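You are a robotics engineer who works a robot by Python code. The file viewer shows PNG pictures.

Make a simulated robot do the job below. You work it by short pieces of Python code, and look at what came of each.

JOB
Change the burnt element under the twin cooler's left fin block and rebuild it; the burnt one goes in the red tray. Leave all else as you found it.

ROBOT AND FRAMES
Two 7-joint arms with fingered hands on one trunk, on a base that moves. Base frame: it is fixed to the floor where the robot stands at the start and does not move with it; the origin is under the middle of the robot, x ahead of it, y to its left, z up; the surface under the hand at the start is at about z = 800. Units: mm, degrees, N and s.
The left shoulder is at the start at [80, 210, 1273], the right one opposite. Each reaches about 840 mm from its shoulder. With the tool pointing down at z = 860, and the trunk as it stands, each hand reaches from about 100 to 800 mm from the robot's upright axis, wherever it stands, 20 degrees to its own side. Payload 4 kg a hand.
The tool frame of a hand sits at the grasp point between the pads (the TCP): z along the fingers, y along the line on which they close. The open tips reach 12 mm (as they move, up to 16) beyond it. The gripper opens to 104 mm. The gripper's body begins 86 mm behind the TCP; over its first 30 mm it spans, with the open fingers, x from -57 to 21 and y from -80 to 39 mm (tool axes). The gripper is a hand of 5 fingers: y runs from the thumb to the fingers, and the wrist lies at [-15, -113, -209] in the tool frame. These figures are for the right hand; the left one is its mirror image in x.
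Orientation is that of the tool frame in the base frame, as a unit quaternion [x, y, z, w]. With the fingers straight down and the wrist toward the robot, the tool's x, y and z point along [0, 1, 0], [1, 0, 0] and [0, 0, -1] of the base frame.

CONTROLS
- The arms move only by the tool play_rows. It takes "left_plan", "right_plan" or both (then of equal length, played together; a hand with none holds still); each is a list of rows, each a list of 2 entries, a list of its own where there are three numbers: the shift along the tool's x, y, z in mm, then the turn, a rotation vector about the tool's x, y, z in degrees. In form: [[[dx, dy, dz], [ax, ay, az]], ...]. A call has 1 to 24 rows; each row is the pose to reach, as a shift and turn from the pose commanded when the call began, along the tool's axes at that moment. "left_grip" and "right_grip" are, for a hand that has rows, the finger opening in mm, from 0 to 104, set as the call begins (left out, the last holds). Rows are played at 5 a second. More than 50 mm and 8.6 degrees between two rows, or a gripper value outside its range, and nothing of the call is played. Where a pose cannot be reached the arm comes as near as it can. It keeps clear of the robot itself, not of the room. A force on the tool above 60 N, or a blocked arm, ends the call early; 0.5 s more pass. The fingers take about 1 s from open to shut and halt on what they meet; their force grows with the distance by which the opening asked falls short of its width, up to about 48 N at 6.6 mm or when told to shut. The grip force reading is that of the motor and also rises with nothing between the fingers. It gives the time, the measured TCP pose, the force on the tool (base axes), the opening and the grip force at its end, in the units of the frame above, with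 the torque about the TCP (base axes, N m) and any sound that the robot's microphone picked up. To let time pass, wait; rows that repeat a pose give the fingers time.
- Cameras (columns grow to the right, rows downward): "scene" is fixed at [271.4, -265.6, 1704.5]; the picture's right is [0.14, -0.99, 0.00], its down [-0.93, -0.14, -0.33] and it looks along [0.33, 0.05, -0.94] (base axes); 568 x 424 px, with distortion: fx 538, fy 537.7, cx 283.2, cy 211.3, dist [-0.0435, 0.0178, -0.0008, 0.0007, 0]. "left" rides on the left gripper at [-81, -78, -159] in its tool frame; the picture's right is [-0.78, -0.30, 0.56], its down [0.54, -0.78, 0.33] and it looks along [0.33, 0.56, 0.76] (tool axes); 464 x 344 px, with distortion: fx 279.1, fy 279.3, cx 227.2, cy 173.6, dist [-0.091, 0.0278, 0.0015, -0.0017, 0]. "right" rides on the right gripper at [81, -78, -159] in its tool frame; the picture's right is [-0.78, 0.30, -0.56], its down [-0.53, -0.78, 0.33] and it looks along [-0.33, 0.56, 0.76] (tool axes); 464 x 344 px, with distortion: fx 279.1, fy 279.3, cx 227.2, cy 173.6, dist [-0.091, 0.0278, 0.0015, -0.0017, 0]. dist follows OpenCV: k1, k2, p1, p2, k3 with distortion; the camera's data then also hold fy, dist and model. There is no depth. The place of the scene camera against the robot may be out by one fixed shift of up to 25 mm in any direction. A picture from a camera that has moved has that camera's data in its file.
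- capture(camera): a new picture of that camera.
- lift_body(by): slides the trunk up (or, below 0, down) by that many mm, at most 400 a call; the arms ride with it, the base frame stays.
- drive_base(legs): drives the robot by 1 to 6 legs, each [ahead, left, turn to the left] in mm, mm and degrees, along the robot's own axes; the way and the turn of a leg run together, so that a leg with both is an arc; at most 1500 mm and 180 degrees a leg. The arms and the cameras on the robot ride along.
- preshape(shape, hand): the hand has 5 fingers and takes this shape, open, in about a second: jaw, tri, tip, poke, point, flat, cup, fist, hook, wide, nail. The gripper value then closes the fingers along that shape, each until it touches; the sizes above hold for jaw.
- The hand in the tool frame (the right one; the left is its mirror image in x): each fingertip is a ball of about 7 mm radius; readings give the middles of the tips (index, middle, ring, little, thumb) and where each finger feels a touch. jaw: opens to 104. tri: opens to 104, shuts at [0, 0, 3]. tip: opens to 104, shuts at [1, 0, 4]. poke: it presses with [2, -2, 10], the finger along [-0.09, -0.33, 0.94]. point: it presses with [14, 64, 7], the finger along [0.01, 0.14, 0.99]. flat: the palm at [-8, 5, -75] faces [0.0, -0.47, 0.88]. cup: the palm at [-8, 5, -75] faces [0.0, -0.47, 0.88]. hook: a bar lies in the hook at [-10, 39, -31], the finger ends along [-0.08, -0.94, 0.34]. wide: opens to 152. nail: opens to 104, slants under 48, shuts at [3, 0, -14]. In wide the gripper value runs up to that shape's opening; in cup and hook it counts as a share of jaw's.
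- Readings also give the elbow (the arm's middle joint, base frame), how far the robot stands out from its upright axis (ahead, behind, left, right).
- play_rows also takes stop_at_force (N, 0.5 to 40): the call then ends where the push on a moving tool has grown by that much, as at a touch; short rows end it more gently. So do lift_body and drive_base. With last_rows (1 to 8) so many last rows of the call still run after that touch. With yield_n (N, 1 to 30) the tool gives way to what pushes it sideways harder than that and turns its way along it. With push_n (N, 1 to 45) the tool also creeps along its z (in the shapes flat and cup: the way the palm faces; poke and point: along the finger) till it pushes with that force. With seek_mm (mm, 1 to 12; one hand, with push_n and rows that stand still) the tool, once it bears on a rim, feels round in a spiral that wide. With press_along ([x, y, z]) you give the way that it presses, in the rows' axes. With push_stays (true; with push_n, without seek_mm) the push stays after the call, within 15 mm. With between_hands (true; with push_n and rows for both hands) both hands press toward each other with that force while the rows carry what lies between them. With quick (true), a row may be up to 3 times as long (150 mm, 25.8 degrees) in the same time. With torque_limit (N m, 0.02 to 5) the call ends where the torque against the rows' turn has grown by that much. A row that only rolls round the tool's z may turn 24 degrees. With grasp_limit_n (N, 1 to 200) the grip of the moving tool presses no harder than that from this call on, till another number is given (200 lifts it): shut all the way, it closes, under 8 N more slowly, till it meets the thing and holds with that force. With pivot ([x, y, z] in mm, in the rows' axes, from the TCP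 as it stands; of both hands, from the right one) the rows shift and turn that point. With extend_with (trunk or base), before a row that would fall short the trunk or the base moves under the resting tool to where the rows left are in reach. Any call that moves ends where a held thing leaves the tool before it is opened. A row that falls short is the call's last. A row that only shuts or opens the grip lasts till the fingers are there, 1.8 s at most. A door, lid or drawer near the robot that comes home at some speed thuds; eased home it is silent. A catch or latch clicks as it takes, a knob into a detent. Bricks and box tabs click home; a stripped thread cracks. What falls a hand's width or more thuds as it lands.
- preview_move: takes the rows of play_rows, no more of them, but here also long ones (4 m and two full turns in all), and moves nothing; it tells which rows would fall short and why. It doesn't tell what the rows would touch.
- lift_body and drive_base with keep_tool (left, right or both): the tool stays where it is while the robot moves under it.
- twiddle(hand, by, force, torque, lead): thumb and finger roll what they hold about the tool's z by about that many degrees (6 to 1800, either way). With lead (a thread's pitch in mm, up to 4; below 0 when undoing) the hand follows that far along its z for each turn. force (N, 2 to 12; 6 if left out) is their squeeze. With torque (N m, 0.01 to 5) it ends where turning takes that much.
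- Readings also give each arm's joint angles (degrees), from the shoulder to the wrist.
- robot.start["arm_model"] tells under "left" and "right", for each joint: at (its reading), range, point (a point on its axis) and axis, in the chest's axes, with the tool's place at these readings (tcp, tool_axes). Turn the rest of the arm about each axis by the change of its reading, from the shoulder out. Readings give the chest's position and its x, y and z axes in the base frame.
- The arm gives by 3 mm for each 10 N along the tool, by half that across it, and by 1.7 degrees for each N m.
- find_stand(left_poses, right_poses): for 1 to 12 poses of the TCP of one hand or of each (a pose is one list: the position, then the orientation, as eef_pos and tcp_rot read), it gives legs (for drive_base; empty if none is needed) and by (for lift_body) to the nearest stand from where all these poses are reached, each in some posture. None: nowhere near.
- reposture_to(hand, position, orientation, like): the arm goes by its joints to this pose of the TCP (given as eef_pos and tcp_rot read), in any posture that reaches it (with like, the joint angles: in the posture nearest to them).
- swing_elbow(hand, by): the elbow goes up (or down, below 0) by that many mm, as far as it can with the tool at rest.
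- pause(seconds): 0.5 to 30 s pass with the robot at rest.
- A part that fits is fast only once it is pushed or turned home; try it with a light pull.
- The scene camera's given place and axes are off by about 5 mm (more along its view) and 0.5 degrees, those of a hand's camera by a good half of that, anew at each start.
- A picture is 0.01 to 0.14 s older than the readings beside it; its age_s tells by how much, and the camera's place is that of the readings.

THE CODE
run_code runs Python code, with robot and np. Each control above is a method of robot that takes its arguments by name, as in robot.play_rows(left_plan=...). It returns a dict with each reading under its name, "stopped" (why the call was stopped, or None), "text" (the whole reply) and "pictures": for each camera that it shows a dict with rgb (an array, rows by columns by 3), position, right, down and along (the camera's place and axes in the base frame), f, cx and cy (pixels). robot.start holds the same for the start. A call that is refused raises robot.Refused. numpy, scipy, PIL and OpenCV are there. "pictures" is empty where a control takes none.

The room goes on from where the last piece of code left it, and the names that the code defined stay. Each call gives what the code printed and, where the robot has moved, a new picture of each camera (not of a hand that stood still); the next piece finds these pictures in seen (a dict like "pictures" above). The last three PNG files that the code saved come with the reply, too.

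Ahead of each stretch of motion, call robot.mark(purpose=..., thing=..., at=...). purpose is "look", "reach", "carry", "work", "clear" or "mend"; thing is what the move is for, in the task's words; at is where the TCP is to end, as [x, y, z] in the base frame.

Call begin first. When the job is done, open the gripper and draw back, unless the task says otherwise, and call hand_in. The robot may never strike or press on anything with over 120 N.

Request:
begin()

```text
The code runs in /workdir/runs/start0.
time_s: 0.0
left_eef_pos: [589.6, 54.4, 1054.1]
left_tcp_rot: [0.707, 0.707, -0.001, -0.001]
left_wrist_force: [0.5, 0.2, 0.7]
left_ft_torque: [0.03, 0.02, -0.01]
left_finger_gap: 103.6
left_grasp_force: 0.1
left_shape: jaw
left_fingertips: [[-6.1, 58.0, 3.5], [11.6, 58.9, 4.4], [28.7, 59.8, 0.4], [42.4, 57.1, -19.0], [-0.3, -58.9, 1.5]]
left_joint angles: [-14.9, 46.8, -6.8, 84.4, -7.7, -96.0, 17.9]
left_elbow: [275.8, 157.6, 1050.7]
right_eef_pos: [344.3, -253.5, 1024.7]
right_tcp_rot: [0.708, 0.707, 0.0, 0.0]
right_wrist_force: [0.6, 1.3, 0.3]
right_ft_torque: [0.03, -0.02, 0.06]
right_finger_gap: 103.7
right_grasp_force: 0.0
right_shape: jaw
right_fingertips: [[5.7, 58.2, 3.0], [-11.0, 58.9, 3.4], [-27.7, 58.4, 0.0], [-43.1, 56.8, -18.8], [0.2, -59.1, 1.8]]
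right_joint angles: [4.7, 6.5, 17.4, 140.8, 12.2, -111.7, -14.3]
right_elbow: [95.7, -206.1, 974.0]
trunk travel left (down, up): [-648.0, 192.0]
robot x, y, heading: [-1.5, -0.0, 0.1]
stands out: [666.0, 270.0, 288.0, 317.0]
chest position: [2.5, -0.6, 1272.1]
chest axes: [[1.0, 0.0, -0.0022], [0.0, 1.0, 0.0005], [0.0022, -0.0005, 1.0]]
at 0 s; pictures: scene, right, left
```

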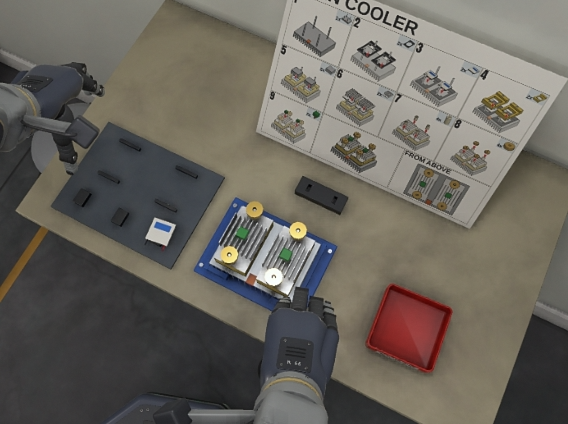

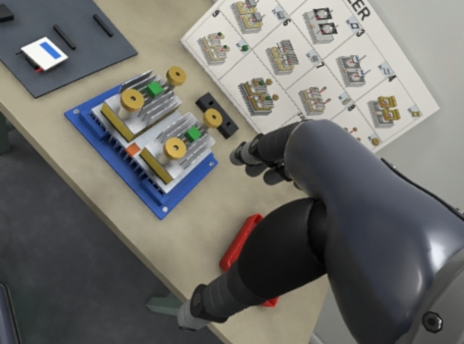

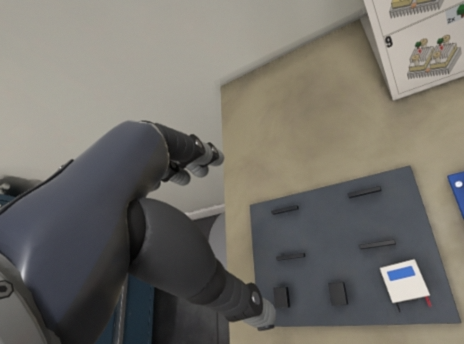

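```python
import cv2, os
from PIL import Image
print(robot.start.keys())
P=robot.start['pictures']
for k,v in P.items():
    print(k,{a:b for a,b in v.items() if a!='rgb'})
def crop(p,box,s,name):
    rgb=p['rgb'] if isinstance(p,dict) else p
    x0,y0,x1,y1=box
    im=cv2.resize(np.ascontiguousarray(rgb[y0:y1,x0:x1]),None,fx=s,fy=s,interpolation=cv2.INTER_CUBIC)
    Image.fromarray(im).save(name)
crop(P['scene'],(250,0,568,230),4,'a.png')
crop(P['scene'],(180,165,360,320),6,'b.png')
crop(P['right'],(0,0,260,230),5,'c.png')
print(os.getcwd())
print(robot.start['arm_model'])
```

```text
dict_keys(['stopped', 'text', 'time_s', 'left_eef_pos', 'left_tcp_rot', 'left_wrist_force', 'left_ft_torque', 'left_finger_gap', 'left_grasp_force', 'left_shape', 'left_fingertips', 'left_joint angles', 'left_elbow', 'right_eef_pos', 'right_tcp_rot', 'right_wrist_force', 'right_ft_torque', 'right_finger_gap', 'right_grasp_force', 'right_shape', 'right_fingertips', 'right_joint angles', 'right_elbow', 'trunk travel left (down, up)', 'robot x, y, heading', 'stands out', 'chest position', 'chest axes', 'pictures', 'arm_model'])
scene {'position': array([ 271.4, -265.6, 1704.5]), 'right': array([ 0.1442, -0.9896,  0.    ]), 'down': array([-0.9345, -0.1362, -0.3289]), 'along': array([ 0.3255,  0.0474, -0.9444]), 'f': 538.0, 'cx': 283.2, 'cy': 211.3, 'fy': 537.7, 'dist': array([-0.0435,  0.0178, -0.0008,  0.0007,  0.    ]), 'model': 'radial', 'age_s': 0.043}
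right {'position': array([ 267.5, -173.1, 1183.2]), 'right': array([ 0.2953, -0.7776,  0.5552]), 'down': array([-0.7778, -0.5332, -0.3329]), 'along': array([ 0.5548, -0.3335, -0.7622]), 'f': 279.1, 'cx': 227.2, 'cy': 173.6, 'fy': 279.3, 'dist': array([-0.091 ,  0.0278,  0.0015, -0.0017,  0.    ]), 'model': 'radial', 'age_s': 0.047}
left {'position': array([ 511.8,  -25.4, 1214.6]), 'right': array([-0.2978, -0.7753, -0.5569]), 'down': array([-0.7764,  0.5362, -0.3313]), 'along': array([ 0.5556,  0.3337, -0.7616]), 'f': 279.1, 'cx': 227.2, 'cy': 173.6, 'fy': 279.3, 'dist': array([-0.091 ,  0.0278,  0.0015, -0.0017,  0.    ]), 'model': 'radial', 'age_s': 0.042}
/workdir/runs/start0
{'left': {'at': [-14.93, 46.79, -6.77, 84.43, -7.67, -96.02, 17.91], 'range': [[-107.0, 107.0], [-66.0, 124.0], [-147.0, 147.0], [2.0, 147.0], [-164.0, 164.0], [-115.0, 115.0], [-172.0, 172.0]], 'point': [[77.0, 210.6, 70.2], [77.2, 210.6, 0.2], [140.7, 193.7, -61.3], [276.4, 159.9, -219.2], [329.9, 133.8, -141.3], [470.7, 71.5, -7.5], [513.0, 71.4, -63.3]], 'axis': [[-0.0022, 0.0005, 1.0], [-0.2576, -0.9663, -0.0001], [-0.7058, 0.1881, 0.683], [-0.3336, -0.9388, -0.0862], [-0.6904, 0.3056, -0.6557], [-0.245, -0.9516, -0.1855], [-0.6045, 0.0003, 0.7966]], 'slides': [False, False, False, False, False, False, False], 'tcp': [584.9, 56.4, -216.3], 'tool_axes': [[0.0, 1.0, -0.0004], [1.0, 0.0, 0.0034], [0.0034, -0.0004, -1.0]]}, 'right': {'at': [4.68, 6.51, 17.35, 140.75, 12.25, -111.71, -14.27], 'range': [[-107.0, 107.0], [-66.0, 124.0], [-147.0, 147.0], [2.0, 147.0], [-164.0, 164.0], [-115.0, 115.0], [-172.0, 172.0]], 'point': [[77.0, -209.4, 70.4], [77.2, -209.4, 0.4], [87.5, -210.3, -89.0], [93.3, -204.8, -299.8], [124.9, -220.9, -208.4], [225.5, -267.7, -37.2], [267.9, -267.8, -93.0]], 'axis': [[0.0022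, -0.0005, -1.0], [-0.0817, -0.9967, 0.0003], [0.1152, -0.0097, -0.9933], [-0.3732, -0.9271, -0.0342], [0.4932, -0.2295, 0.8391], [-0.198, -0.9689, -0.1486], [0.6047, -0.0014, -0.7965]], 'slides': [False, False, False, False, False, False, False], 'tcp': [339.8, -253.0, -246.1], 'tool_axes': [[0.0017, 1.0, -0.0005], [1.0, -0.0017, 0.0036], [0.0036, -0.0005, -1.0]]}}
at 0 s; pictures: a.png, b.png, c.png
```

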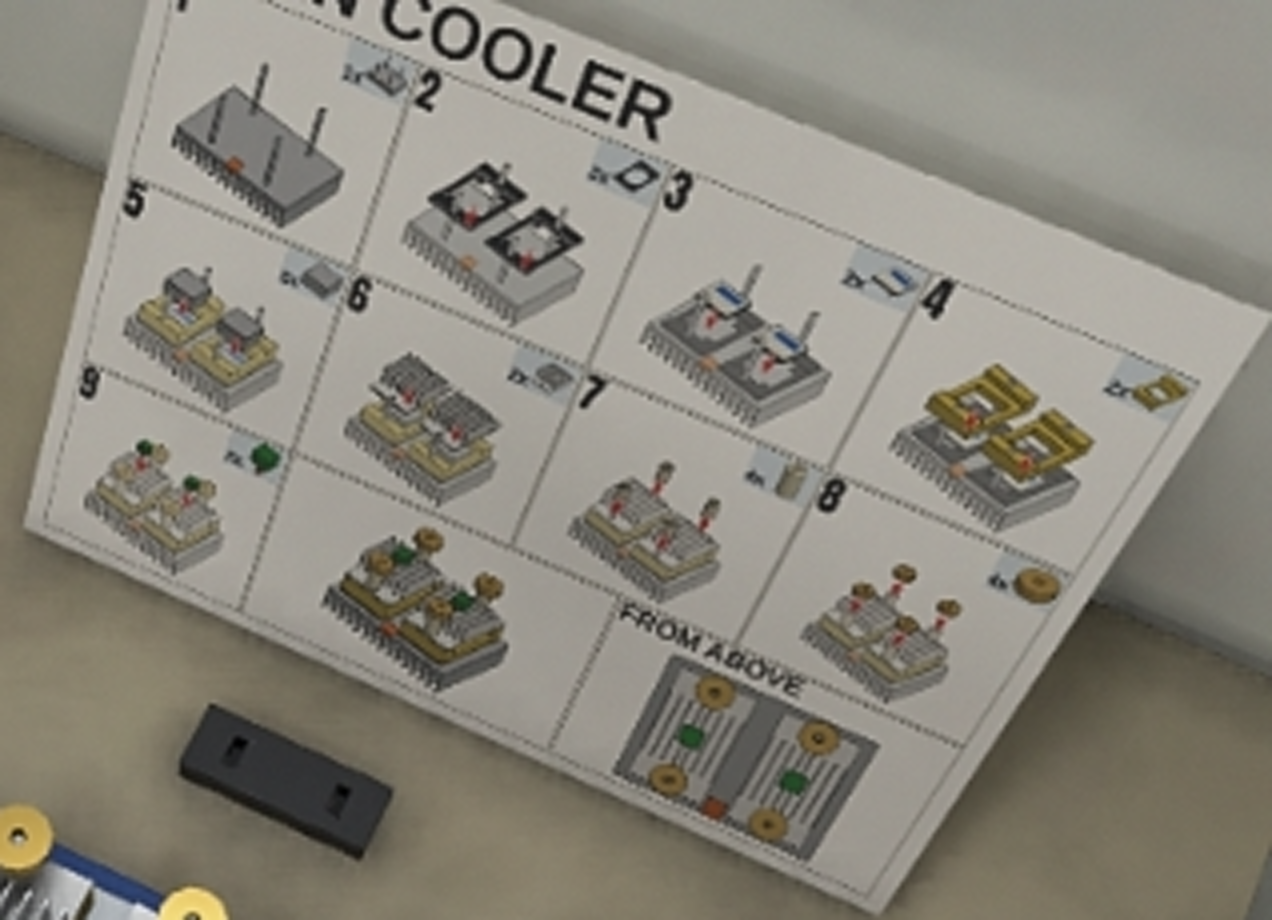

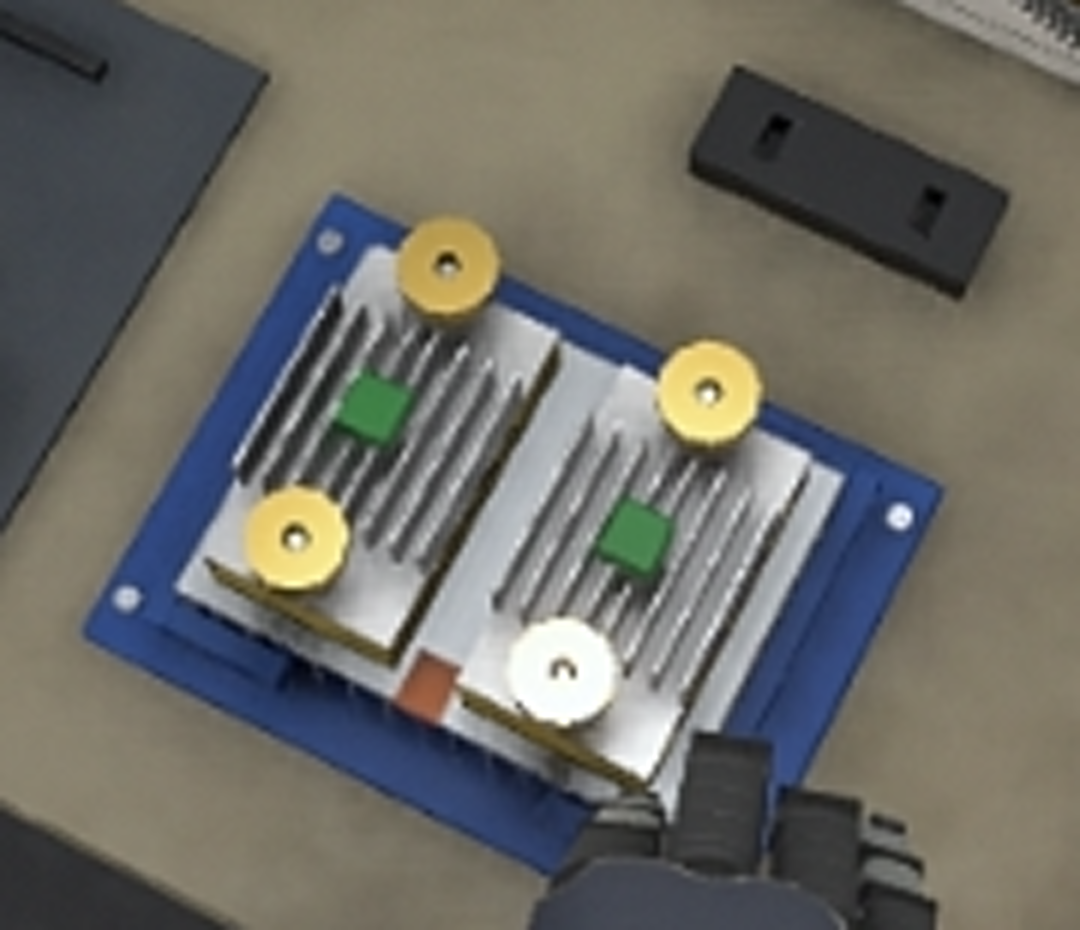

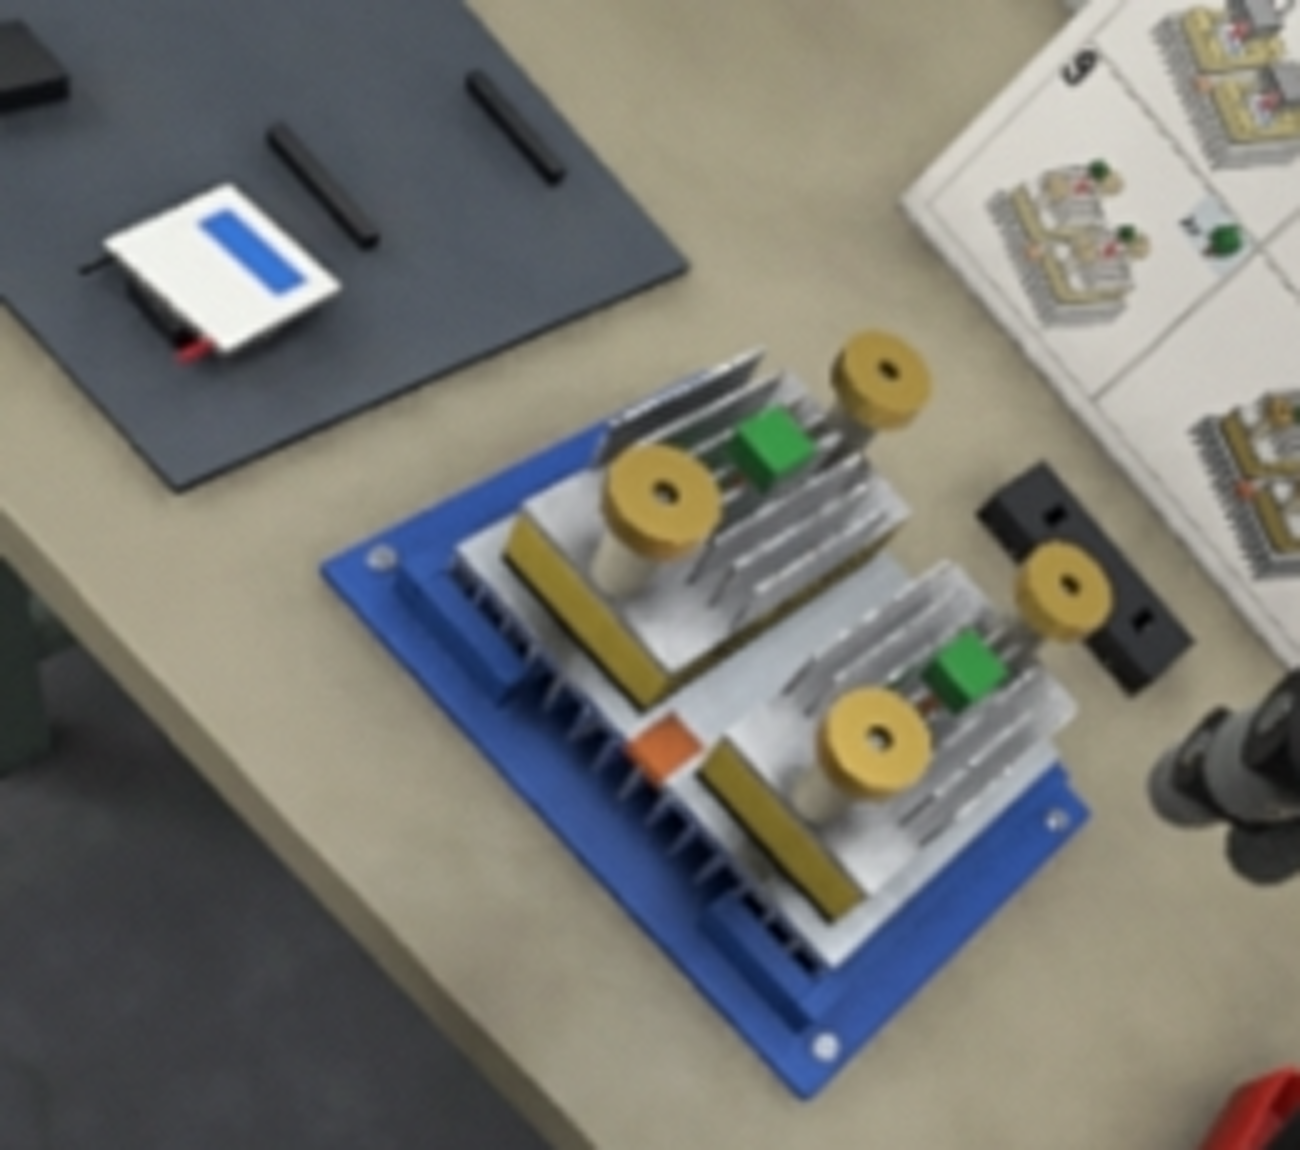

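```python
from scipy.spatial.transform import Rotation as Rot
def Kmat(p): return np.array([[p['f'],0,p['cx']],[0,p['fy'],p['cy']],[0,0,1.]])
def Rcam(p):
    M=np.array([p['right'],p['down'],p['along']])
    u,s,vt=np.linalg.svd(M); return u@vt
def ray(p,uv):
    q=cv2.undistortPointsIter(np.array([[uv]],float),Kmat(p),np.array(p['dist']),None,None,(3,50,1e-9))[0,0]
    d=Rcam(p).T@np.array([q[0],q[1],1.]); return np.array(p['position'],float),d/np.linalg.norm(d)
def onz(p,uv,z):
    o,d=ray(p,uv); return o+d*(z-o[2])/d[2]
def proj(p,X):
    X=np.atleast_2d(np.array(X,float)); Y=(X-p['position'])@Rcam(p).T
    x=Y[:,0]/Y[:,2];y=Y[:,1]/Y[:,2];k1,k2,p1,p2,k3=p['dist'];r2=x*x+y*y
    f=1+k1*r2+k2*r2*r2+k3*r2**3
    xd=x*f+2*p1*x*y+p2*(r2+2*x*x); yd=y*f+p1*(r2+2*y*y)+2*p2*x*y
    return np.stack([p['f']*xd+p['cx'],p['fy']*yd+p['cy']],1)
def tri(obs):
    A=np.zeros((3,3));b=np.zeros(3)
    for p,uv in obs:
        o,d=ray(p,uv);M=np.eye(3)-np.outer(d,d);A+=M;b+=M@o
    X=np.linalg.solve(A,b)
    return X,[np.round(proj(p,X)[0]-uv,2) for p,uv in obs]
def uc(xy,box,s): return ((xy[0]+.5)/s-.5+box[0],(xy[1]+.5)/s-.5+box[1])
S=P['scene'];Rr=P['right'];L=P['left']
bs=(180,165);br=(0,0)
pts={'nutFL':((296,538),(666,491)),'nutBL':((448,264),(888,369)),'nutFR':((562,668),(879,737)),'nutBR':((708,393),(1070,583)),
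'greenL':((372,406),(774,440)),'greenR':((633,534),(968,665)),'scrFL':((126,597),(381,558)),'scrBR':((899,516),(1057,820)),'orange':((429,683),(664,745)),
'hole1':((778,128),(1056,516)),'hole2':((933,200),(1143,619)),'matc':((268,75),(688,266)),'blueFL':((84,630),(322,570))}
for k,(a,b) in pts.items():
    X,e=tri([(S,uc(a,bs,6)),(Rr,uc(b,br,5))]);print(k,X.round(1),e)
crop(S,(40,110,240,280),6,'a.png')
crop(Rr,(170,0,450,170),5,'b.png')
crop(L,(230,150,464,344),5,'c.png')
```

```text
nutFL [ 459.  -153.6  935.4] [array([-2.5 , -0.67]), array([2.77, 2.66])]
nutBL [ 538.8 -177.1  925.3] [array([-2.94, -0.98]), array([2.59, 2.98])]
nutFR [ 440.3 -220.9  927.8] [array([-3.59, -2.39]), array([3.07, 4.93])]
nutBR [ 516.7 -246.   923.4] [array([-3.87, -2.38]), array([2.84, 4.58])]
greenL [ 498.9 -164.6  923.3] [array([-2.58, -0.81]), array([2.52, 2.67])]
greenR [ 478.5 -232.9  919. ] [array([-3.58, -2.29]), array([2.82, 4.52])]
scrFL [ 455.  -101.7  855.5] [array([-1.22, -0.11]), array([1.5 , 0.97])]
scrBR [ 520.5 -302.2  826.2] [array([-3.53, -3.16]), array([2.06, 4.43])]
orange [ 442.1 -184.6  872.2] [array([-3.17, -1.58]), array([2.95, 3.63])]
hole1 [ 627.2 -253.8  833.2] [array([-3.35, -1.81]), array([2.12, 3.17])]
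hole2 [ 613.5 -300.4  831. ] [array([-3.65, -2.51]), array([2.11, 3.73])]
matc [ 620.2 -106.4  832.3] [array([-2.09, -0.34]), array([1.86, 1.64])]
blueFL [444.8 -92.5 853.3] [array([-0.8 , -0.04]), array([1.03, 0.6 ])]
at 0 s; pictures: a.png, b.png, c.png
```

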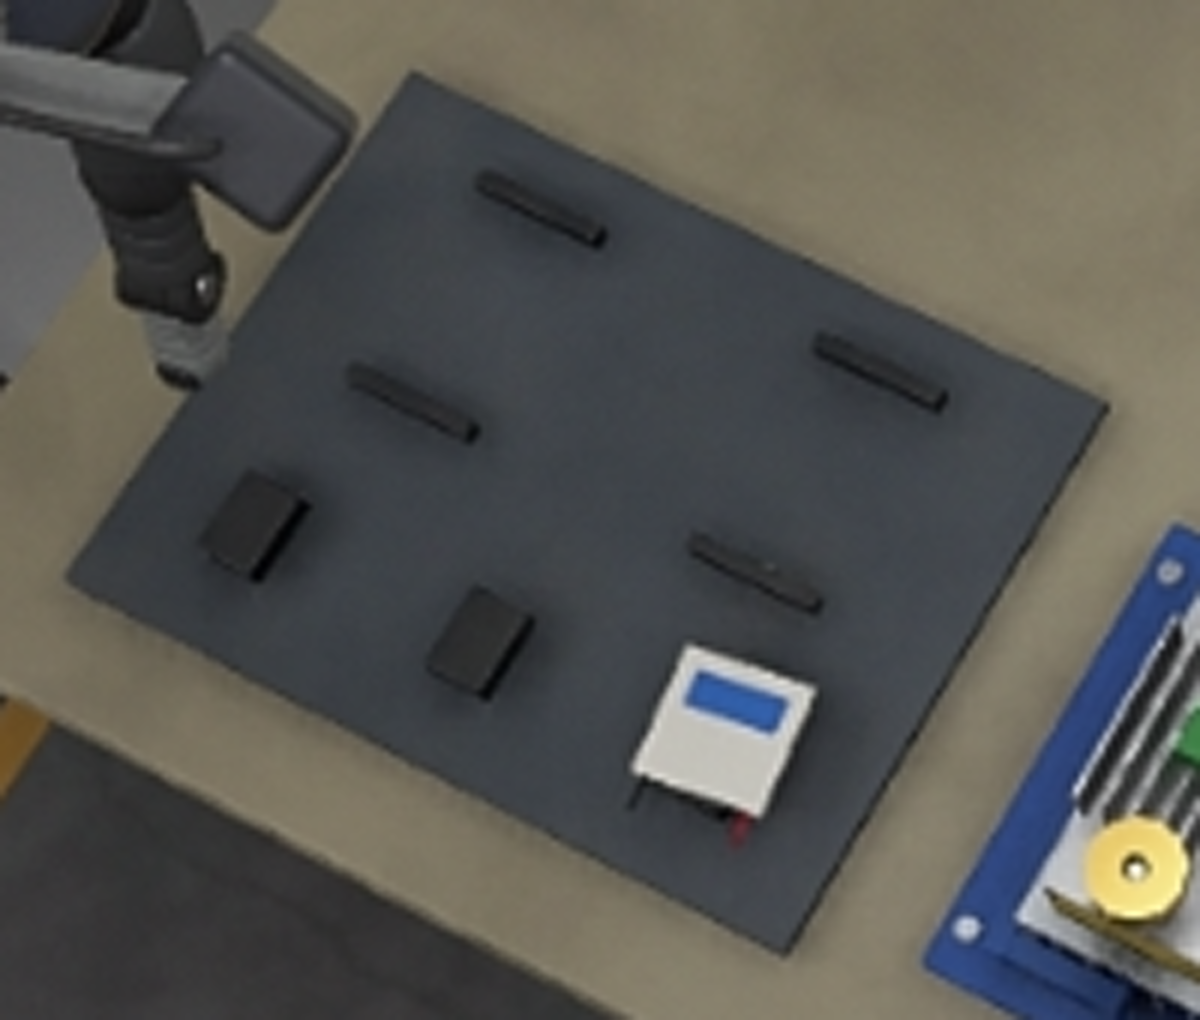

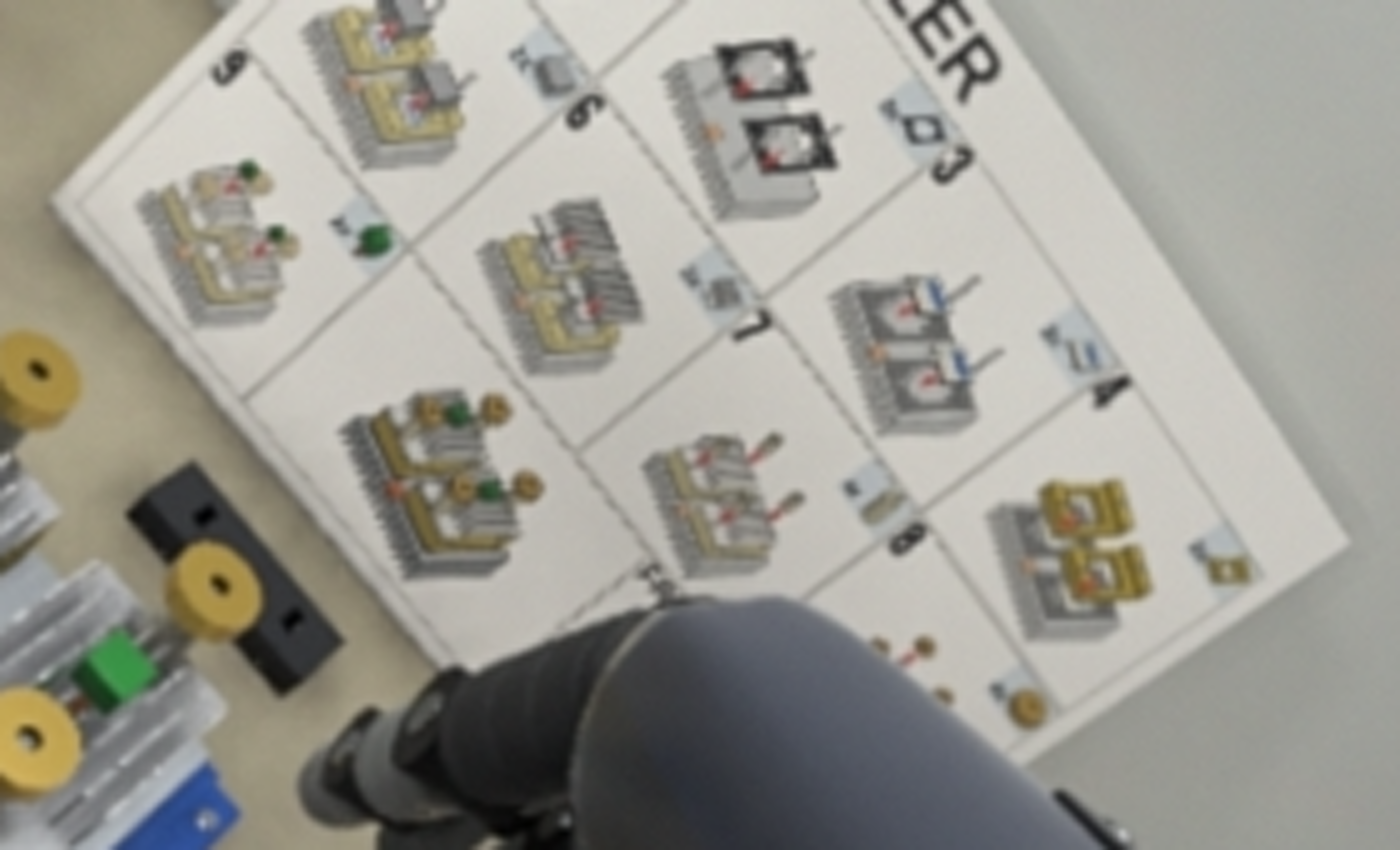

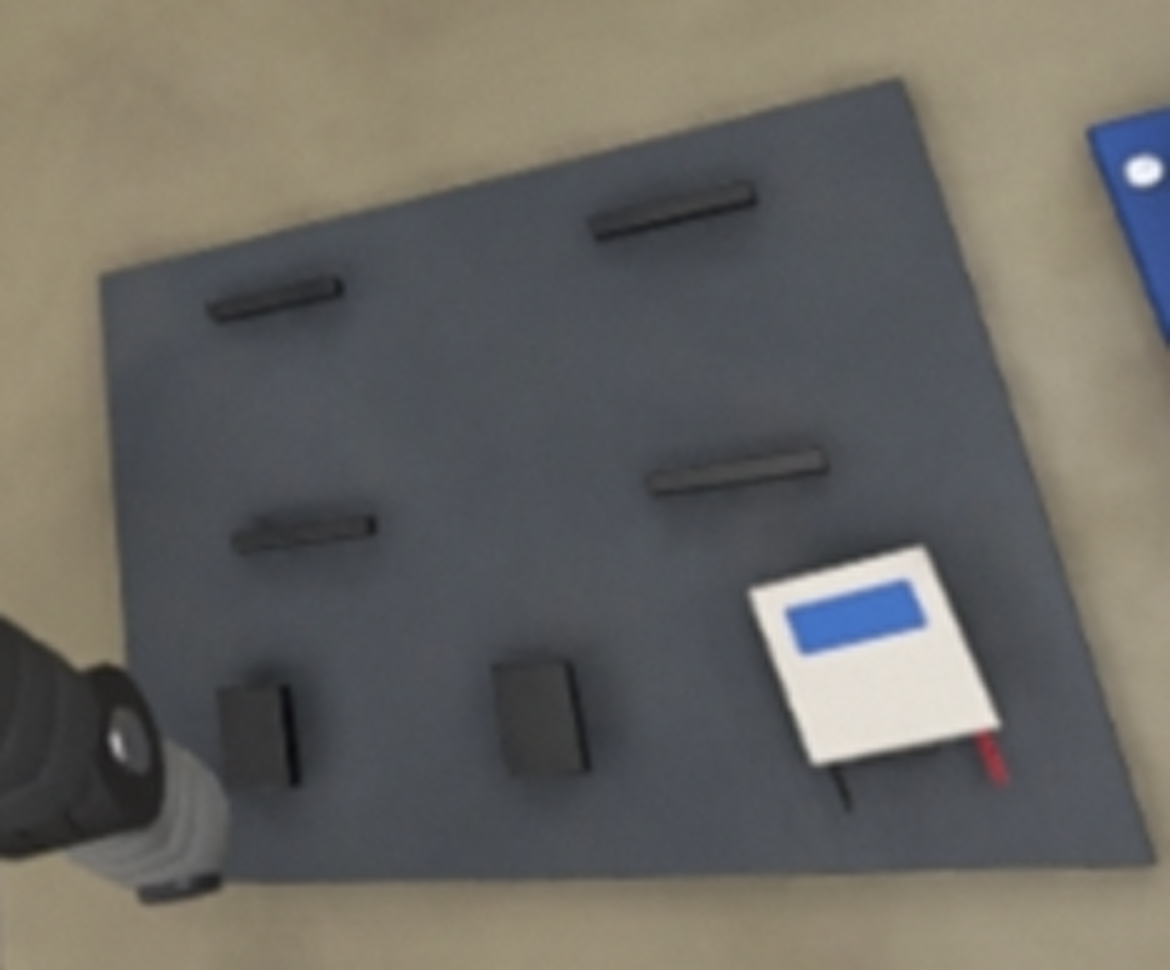

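```python
def avg(cam,n=8):
    ps=[robot.capture(camera=cam)['pictures'][cam] for i in range(n)]
    p=dict(ps[-1]); p['rgb']=np.clip(np.mean([q['rgb'].astype(float) for q in ps],0)+.5,0,255).astype(np.uint8); return p
S0=avg('scene',12);R0=avg('right',12);L0=avg('left',12)
# board rectification from scene
src=np.float32([uc(q,(250,0),4) for q in [(25,528),(880,915),(1272,312),(160,-62)]])
W,H=1600,1100
Hm=cv2.getPerspectiveTransform(src,np.float32([[0,H],[W,H],[W,100],[0,100]]))
im=cv2.warpPerspective(S0['rgb'],Hm,(W,H),flags=cv2.INTER_LANCZOS4)
bl=cv2.GaussianBlur(im,(0,0),5); im=cv2.addWeighted(im,2.0,bl,-0.8,0)
Image.fromarray(im).save('a.png')
crop(L0,(340,0,464,110),8,'b.png')
crop(R0,(55,55,230,230),7,'c.png')
```

```text
at 0 s; pictures: a.png, b.png, c.png
```

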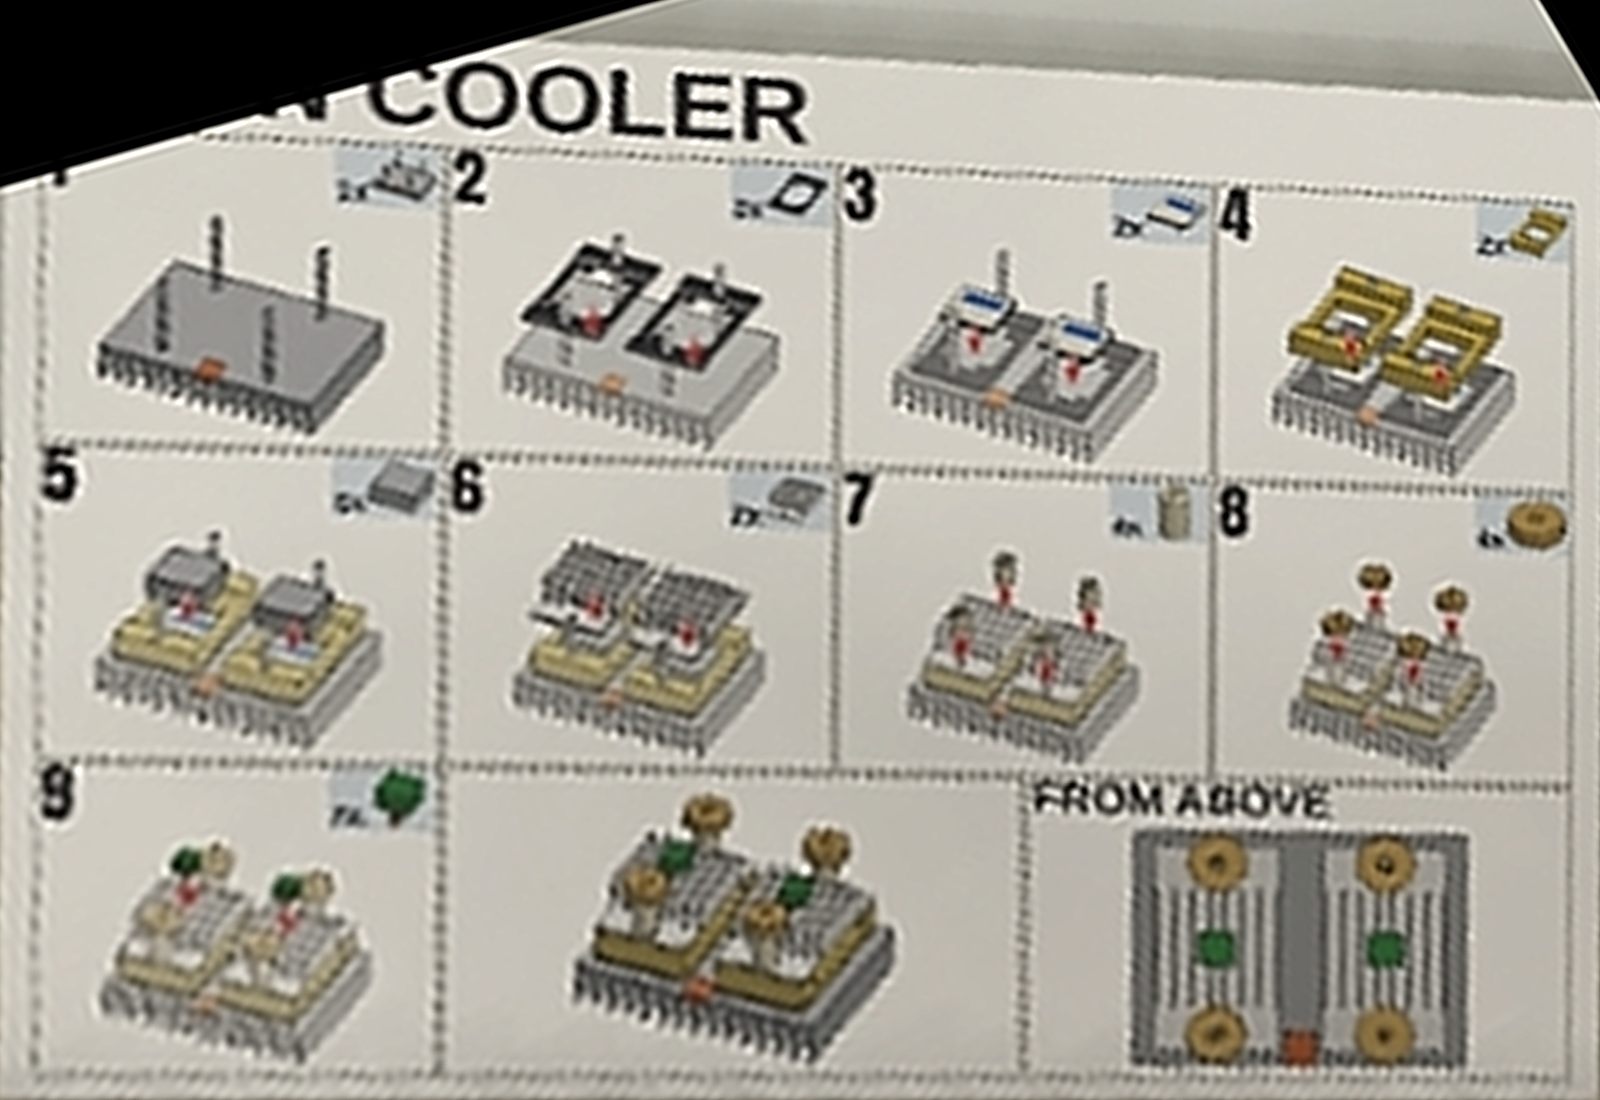

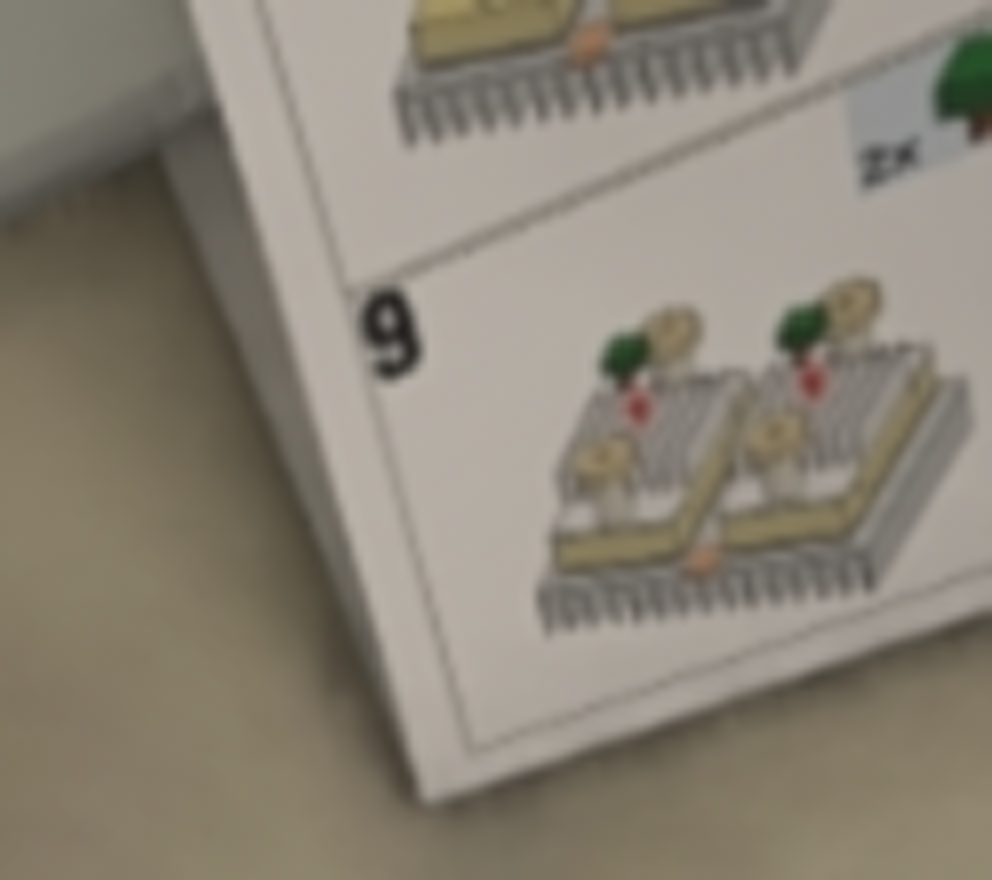

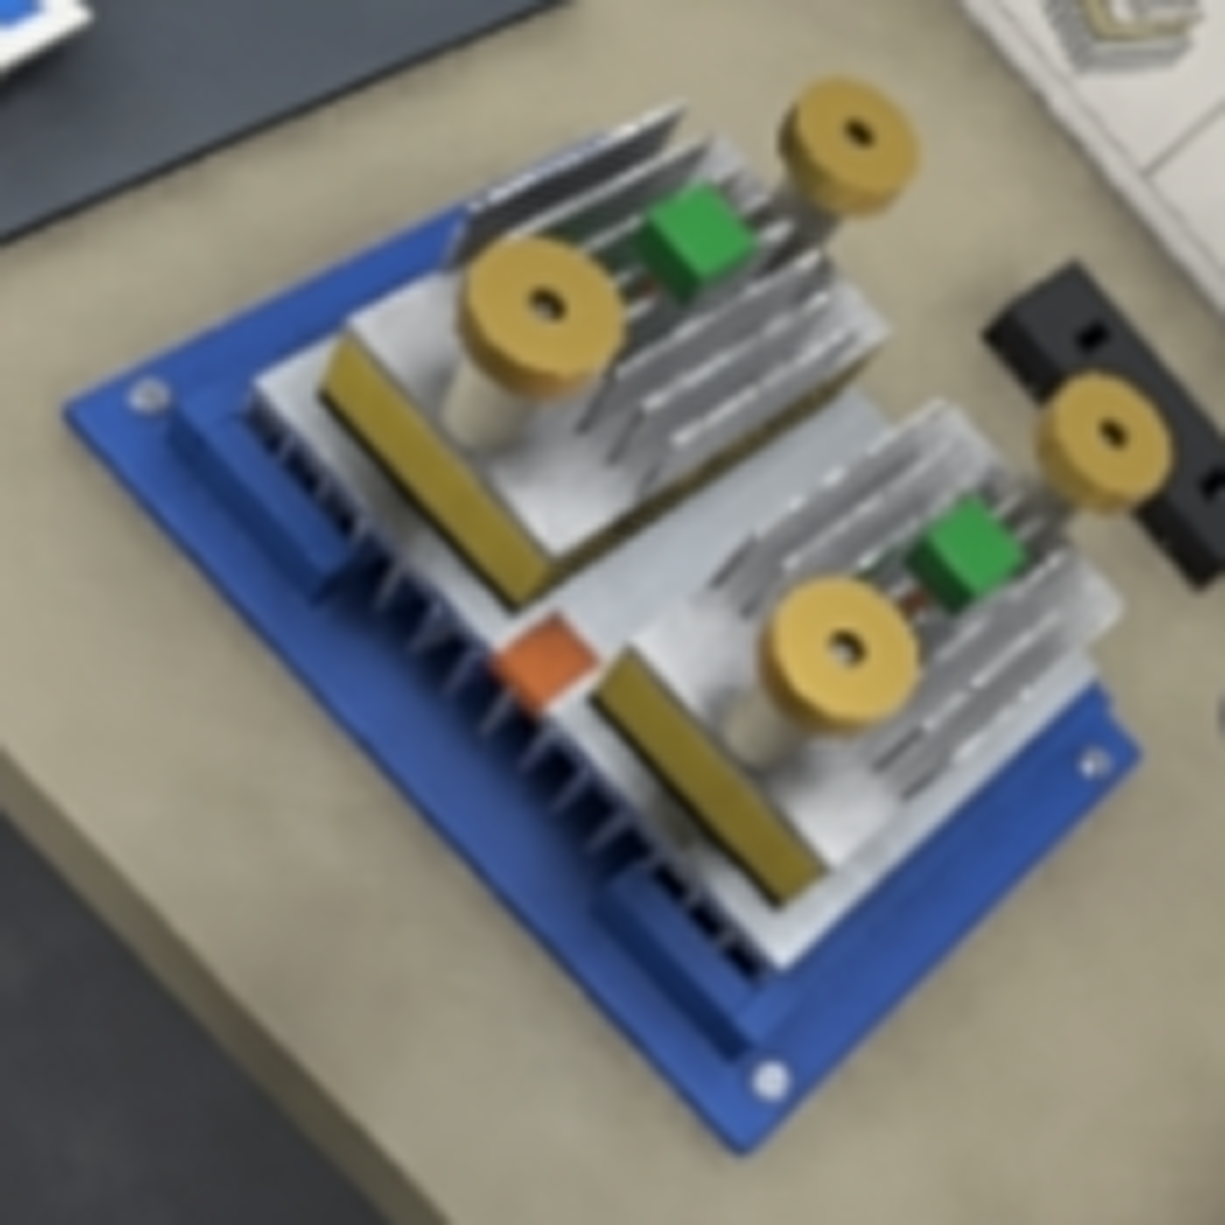

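```python
from scipy.optimize import least_squares
IM={'S0':('scene',S0,None),'R0':('right',R0,np.array(robot.start['right_tcp_rot'])),'L0':('left',L0,np.array(robot.start['left_tcp_rot']))}
OBS=[]
def add(im,box,s,d,w=1.0):
    for k,v in d.items(): OBS.append((im,k,np.array(uc(v,box,s)),w))
add('S0',(180,165),6,{k:v[0] for k,v in pts.items() if k not in('matc',)})
add('R0',(0,0),5,{k:v[1] for k,v in pts.items() if k not in('matc',)})
add('S0',(40,110),6,dict(matBL=(413,71),matBR=(1108,405),matFR=(787,953),matFL=(66,577),eBL=(688,645),eBR=(817,686),eFR=(763,816),eFL=(632,771),elab=(736,702),scrBL=(1169,570)))
add('L0',(230,150),5,dict(matBL=(101,275),matBR=(901,78),matFR=(1155,861),eBL=(749,592),eBR=(922,545),eFR=(1000,724),eFL=(815,766),elab=(856,617),scrBL=(1143,170)))
add('R0',(0,0),5,dict(matBR=(688,266),matFR=(178,490),eBL=(229,184),eBR=(341,286),eFR=(224,352),eFL=(104,243),elab=(252,252),brdBL=(902,203),scrFR=(825,1046)))
add('S0',(250,0),4,dict(brdBL=(25,528),brdTR=(1272,312)));add('L0',(340,0),8,dict(brdBL=(422,800)));add('R0',(170,0),5,dict(brdTR=(1350,541)))
SAMEZ=[['matBL','matBR','matFR','matFL'],['eBL','eBR','eFR','eFL','elab'],['scrFL','scrBR','scrBL','scrFR'],['nutFL','nutBL','nutFR','nutBR'],['greenL','greenR'],['hole1','hole2']]
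CAL={c:np.zeros(6) for c in('scene','left','right')}
def corr(cam,p,cal=None):
    c=(cal or CAL)[cam]; q=dict(p); R=Rcam(p)
    q['position']=np.array(p['position'])+R.T@c[:3]
    R2=Rot.from_rotvec(np.radians(c[3:])).as_matrix()@R
    q['right'],q['down'],q['along']=R2; return q
PT={}; FIX={}
def BA(verbose=True,drop=()):
    global CAL
    names=sorted({o[1] for o in OBS})
    for n in names:
        if n not in PT:
            ob=[(corr(IM[o[0]][0],IM[o[0]][1]),o[2]) for o in OBS if o[1]==n]
            PT[n]=tri(ob)[0] if len(ob)>1 else onz(ob[0][0],ob[0][1],810)
    cams=['scene','left','right']; ims=sorted(IM)
    ix={n:i for i,n in enumerate(names)}
    byim={im:[o for o in OBS if o[0]==im] for im in ims}
    def res(x,ret=False):
        cal={c:x[6*i:6*i+6] for i,c in enumerate(cams)}; X=x[18:].reshape(-1,3); r=[];rep=[]
        for im in ims:
            ob=byim[im]
            if not ob: continue
            q=corr(IM[im][0],IM[im][1],cal)
            e=proj(q,X[[ix[o[1]] for o in ob]])-np.array([o[2] for o in ob])
            r.append((e*np.array([o[3] for o in ob])[:,None]/0.35).ravel()); rep+= [(im,o[1],ee) for o,ee in zip(ob,e)]
        r.append(cal['scene']/np.array([14,14,14,.4,.4,.4]))
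        for c in cams[1:]: r.append(cal[c]/np.array([2,2,3,.25,.25,.25]))
        for g in SAMEZ:
            z=X[[ix[n] for n in g if n in ix],2]; r.append((z-z.mean())/0.3)
        for (n,a),(v,s) in FIX.items(): r.append([(X[ix[n],a]-v)/s])
        return rep if ret else np.concatenate(r)
    x0=np.concatenate([CAL[c] for c in cams]+[PT[n] for n in names])
    sol=least_squares(res,x0,loss='soft_l1',f_scale=2)
    x=sol.x; CAL={c:x[6*i:6*i+6] for i,c in enumerate(cams)}
    sd=np.sqrt(np.diag(np.linalg.pinv(sol.jac.T@sol.jac)))
    for n in names: PT[n]=x[18+3*ix[n]:21+3*ix[n]]
    if verbose:
        for c in cams: print(c,CAL[c].round(2))
        for n in names: print(n,PT[n].round(1),sd[18+3*ix[n]:21+3*ix[n]].round(1))
    rep=res(x,True); print('rms',np.sqrt(np.mean([e@e for _,_,e in rep])),[(a,b,e.round(1)) for a,b,e in rep if np.linalg.norm(e)>0.9])
BA()
```

```text
scene [ -5.68 -12.33   6.84  -0.26  -0.22   0.27]
left [-0.05  0.59  1.32  0.14  0.1  -0.07]
right [ 0.88  0.25 -0.76  0.29 -0.03 -0.03]
blueFL [472.6 -79.4 799.1] [2.6 2.  6. ]
brdBL [ 749.  -141.7  802.5] [5.2 2.2 5.9]
brdTR [ 761.6 -591.2 1066.8] [5.8 6.3 3.4]
eBL [549.8   3.5 818.9] [3.  2.4 5.3]
eBR [542.9 -36.2 818.9] [2.9 2.1 5.3]
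eFL [509.9  10.8 818.9] [2.6 2.4 5.3]
eFR [502.9 -28.8 818.7] [2.6 2.1 5.3]
elab [534.8 -14.4 818.9] [2.8 2.2 5.3]
greenL [ 522.  -161.1  897.4] [2.9 1.9 4.4]
greenR [ 498.  -233.4  897.4] [2.7 2.3 4.4]
hole1 [ 650.8 -255.   811.4] [4.2 2.7 5.7]
hole2 [ 635.  -303.2  811.4] [4.1 3.1 5.7]
matBL [728.3 137.9 802.7] [5.  3.8 5.6]
matBR [648.5 -99.9 802.7] [4.  2.1 5.6]
matFL [547.5 197.7 802.7] [3.2 4.4 5.6]
matFR [468.1 -40.4 802.6] [2.4 2.1 5.6]
nutBL [ 561.3 -174.5  904.4] [3.2 2.  4.3]
nutBR [ 536.8 -246.9  904.5] [3.  2.4 4.3]
nutFL [ 482.5 -148.7  904.5] [2.5 1.8 4.3]
nutFR [ 458.7 -220.9  904.4] [2.4 2.2 4.3]
orange [ 465.3 -182.1  832.5] [2.5 2.  5.5]
scrBL [ 597.2 -128.9  806.1] [3.4 2.  5.6]
scrBR [ 538.6 -305.2  806. ] [3.1 3.1 5.6]
scrFL [482.2 -90.4 806.1] [2.5 2.  5.6]
scrFR [ 424.  -266.6  806.1] [2.3 2.7 5.6]
rms 0.1854111144391525 []
at 0 s; pictures: none, as the robot has not moved
```

```python
def C(im): return corr(IM[im][0],IM[im][1])
ang=np.degrees(np.arctan2(*(PT['nutBL']+PT['nutBR']-PT['nutFL']-PT['nutFR'])[[1,0]]))
ang2=np.degrees(np.arctan2(*(PT['scrBL']+PT['scrFL']-PT['scrBR']-PT['scrFR'])[[1,0]]))-90
print(ang,ang2)
TH=-18.3
def setframe(o,th):
    global O,TH,U,V,Z,RW
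    O=np.array([o[0],o[1],0.]);TH=th;t=np.radians(th)
    U=np.array([np.cos(t),np.sin(t),0]);V=np.array([-np.sin(t),np.cos(t),0]);Z=np.array([0,0,1.]);RW=np.array([U,V,Z])
setframe((PT['nutFL']+PT['nutBL'])/2,-18.3)
def W2B(w): return O+np.array(w,float)@RW
def B2W(b): return (np.array(b,float)-O)@RW.T
for n in sorted(PT): print(n,B2W(PT[n]).round(1))
def ortho(im,z,ur,vr,s=8,grid=10):
    p=C(im) if isinstance(im,str) else im
    us=np.arange(ur[1],ur[0],-1/s);vs=np.arange(vr[1],vr[0],-1/s)
    UU,VV=np.meshgrid(us,vs,indexing='ij')
    X=W2B(np.stack([UU.ravel(),VV.ravel(),np.full(UU.size,z)],1))
    uv=proj(p,X).astype(np.float32).reshape(*UU.shape,2)
    o=cv2.remap(p['rgb'],uv[...,0],uv[...,1],cv2.INTER_CUBIC).copy()
    if grid:
        for u in range(int(np.ceil(ur[0]/grid))*grid,int(ur[1])+1,grid):
            y=int(round((ur[1]-u)*s)); cv2.putText(o,str(u),(2,y+4),0,.4,(255,0,0),1)
            for v in range(int(np.ceil(vr[0]/grid))*grid,int(vr[1])+1,grid):
                x=int(round((vr[1]-v)*s)); cv2.circle(o,(x,y),1,(255,0,0),-1)
        for v in range(int(np.ceil(vr[0]/grid))*grid,int(vr[1])+1,grid):
            cv2.putText(o,str(v),(int(round((vr[1]-v)*s))-8,12),0,.4,(255,0,0),1)
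    return o
def save(a,n): Image.fromarray(a).save(n)
bR=(55,55)
for k,(a,b) in {'fin base FR L':((392,648),(552,558)),'fin base BR L':((560,331),(889,326)),'fin base FR R':((646,778),(829,872)),'sink FL':((177,588),(254,383)),'fin L top back':((337,287),(683,101)),'fin L top front':((234,463),(468,207)),'fin base BL R':((626,366),(944,400)),'finbase BR R':((809,453),(1125,603)),'yel FR bot L':((392,665),(514,609)),'yel FL bot L':((207,568),(319,395))}.items():
    X,e=tri([(C('S0'),uc(a,(180,165),6)),(C('R0'),uc(b,bR,7))]);print(k,B2W(X).round(1),e)
save(ortho('S0',806,(-100,170),(-200,380),2.6,20),'a.png')
save(np.hstack([ortho('S0',904.4,(-70,70),(-50,50),7),ortho('R0',904.4,(-70,70),(-50,50),7)]),'b.png')
save(np.hstack([ortho('S0',852,(-70,70),(-50,50),7),ortho('R0',852,(-70,70),(-50,50),7)]),'c.png')
```

```text
-18.30539425242158 -18.331894152421924
blueFL [-72.6  62.5 799.1]
brdBL [209.4  90.2 802.5]
brdTR [ 362.5 -332.6 1066.8]
eBL [-25.3 165.5 818.9]
eBR [-19.5 125.7 818.9]
eFL [-65.5 159.9 818.9]
eFR [-59.7 120.1 818.7]
elab [-34.  143.8 818.9]
greenL [-1.000e-01  5.000e-01  8.974e+02]
greenR [-1.000e-01 -7.570e+01  8.974e+02]
hole1 [151.7 -48.1 811.4]
hole2 [151.9 -98.9 811.4]
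matBL [101.9 349.1 802.7]
matBR [100.9  98.3 802.7]
matFL [-88.6 349.2 802.7]
matFR [-89.1  98.1 802.6]
nutBL [4.140e+01 1.000e-01 9.044e+02]
nutBR [ 40.9 -76.3 904.5]
nutFL [-4.140e+01 -1.000e-01  9.045e+02]
nutFR [-41.4 -76.2 904.4]
orange [-47.3 -37.2 832.5]
scrBL [ 61.3  54.7 806.1]
scrBR [  61.  -131.1  806. ]
scrFL [-60.   55.1 806.1]
scrFR [ -60.  -130.4  806.1]
fin base FR L [-48.5 -28.1 862.2] [array([-0.27, -0.12]), array([0.25, 0.28])]
fin base BR L [ 50.1 -27.4 864.5] [array([-0.44, -0.2 ]), array([0.34, 0.43])]
fin base FR R [ -49.2 -104.4  862.5] [array([0.06, 0.05]), array([-0.04, -0.09])]
sink FL [-55.6  36.9 834.4] [array([0., 0.]), array([-0., -0.])]
fin L top back [ 27.6  27.4 886.6] [array([-0.21, -0.05]), array([0.19, 0.19])]
fin L top front [-27.6  28.  886.1] [array([0.01, 0.  ]), array([-0.02, -0.01])]
fin base BL R [ 49.9 -47.2 862.5] [array([-0.71, -0.38]), array([0.52, 0.73])]
finbase BR R [  49.2 -104.3  865.3] [array([0.08, 0.07]), array([-0.05, -0.1 ])]
yel FR bot L [-48.5 -26.9 838.7] [array([0.02, 0.01]), array([-0.02, -0.02])]
yel FL bot L [-46.1  31.2 832.4] [array([0.95, 0.2 ]), array([-0.98, -0.79])]
at 0 s; pictures: a.png, b.png, c.png
```

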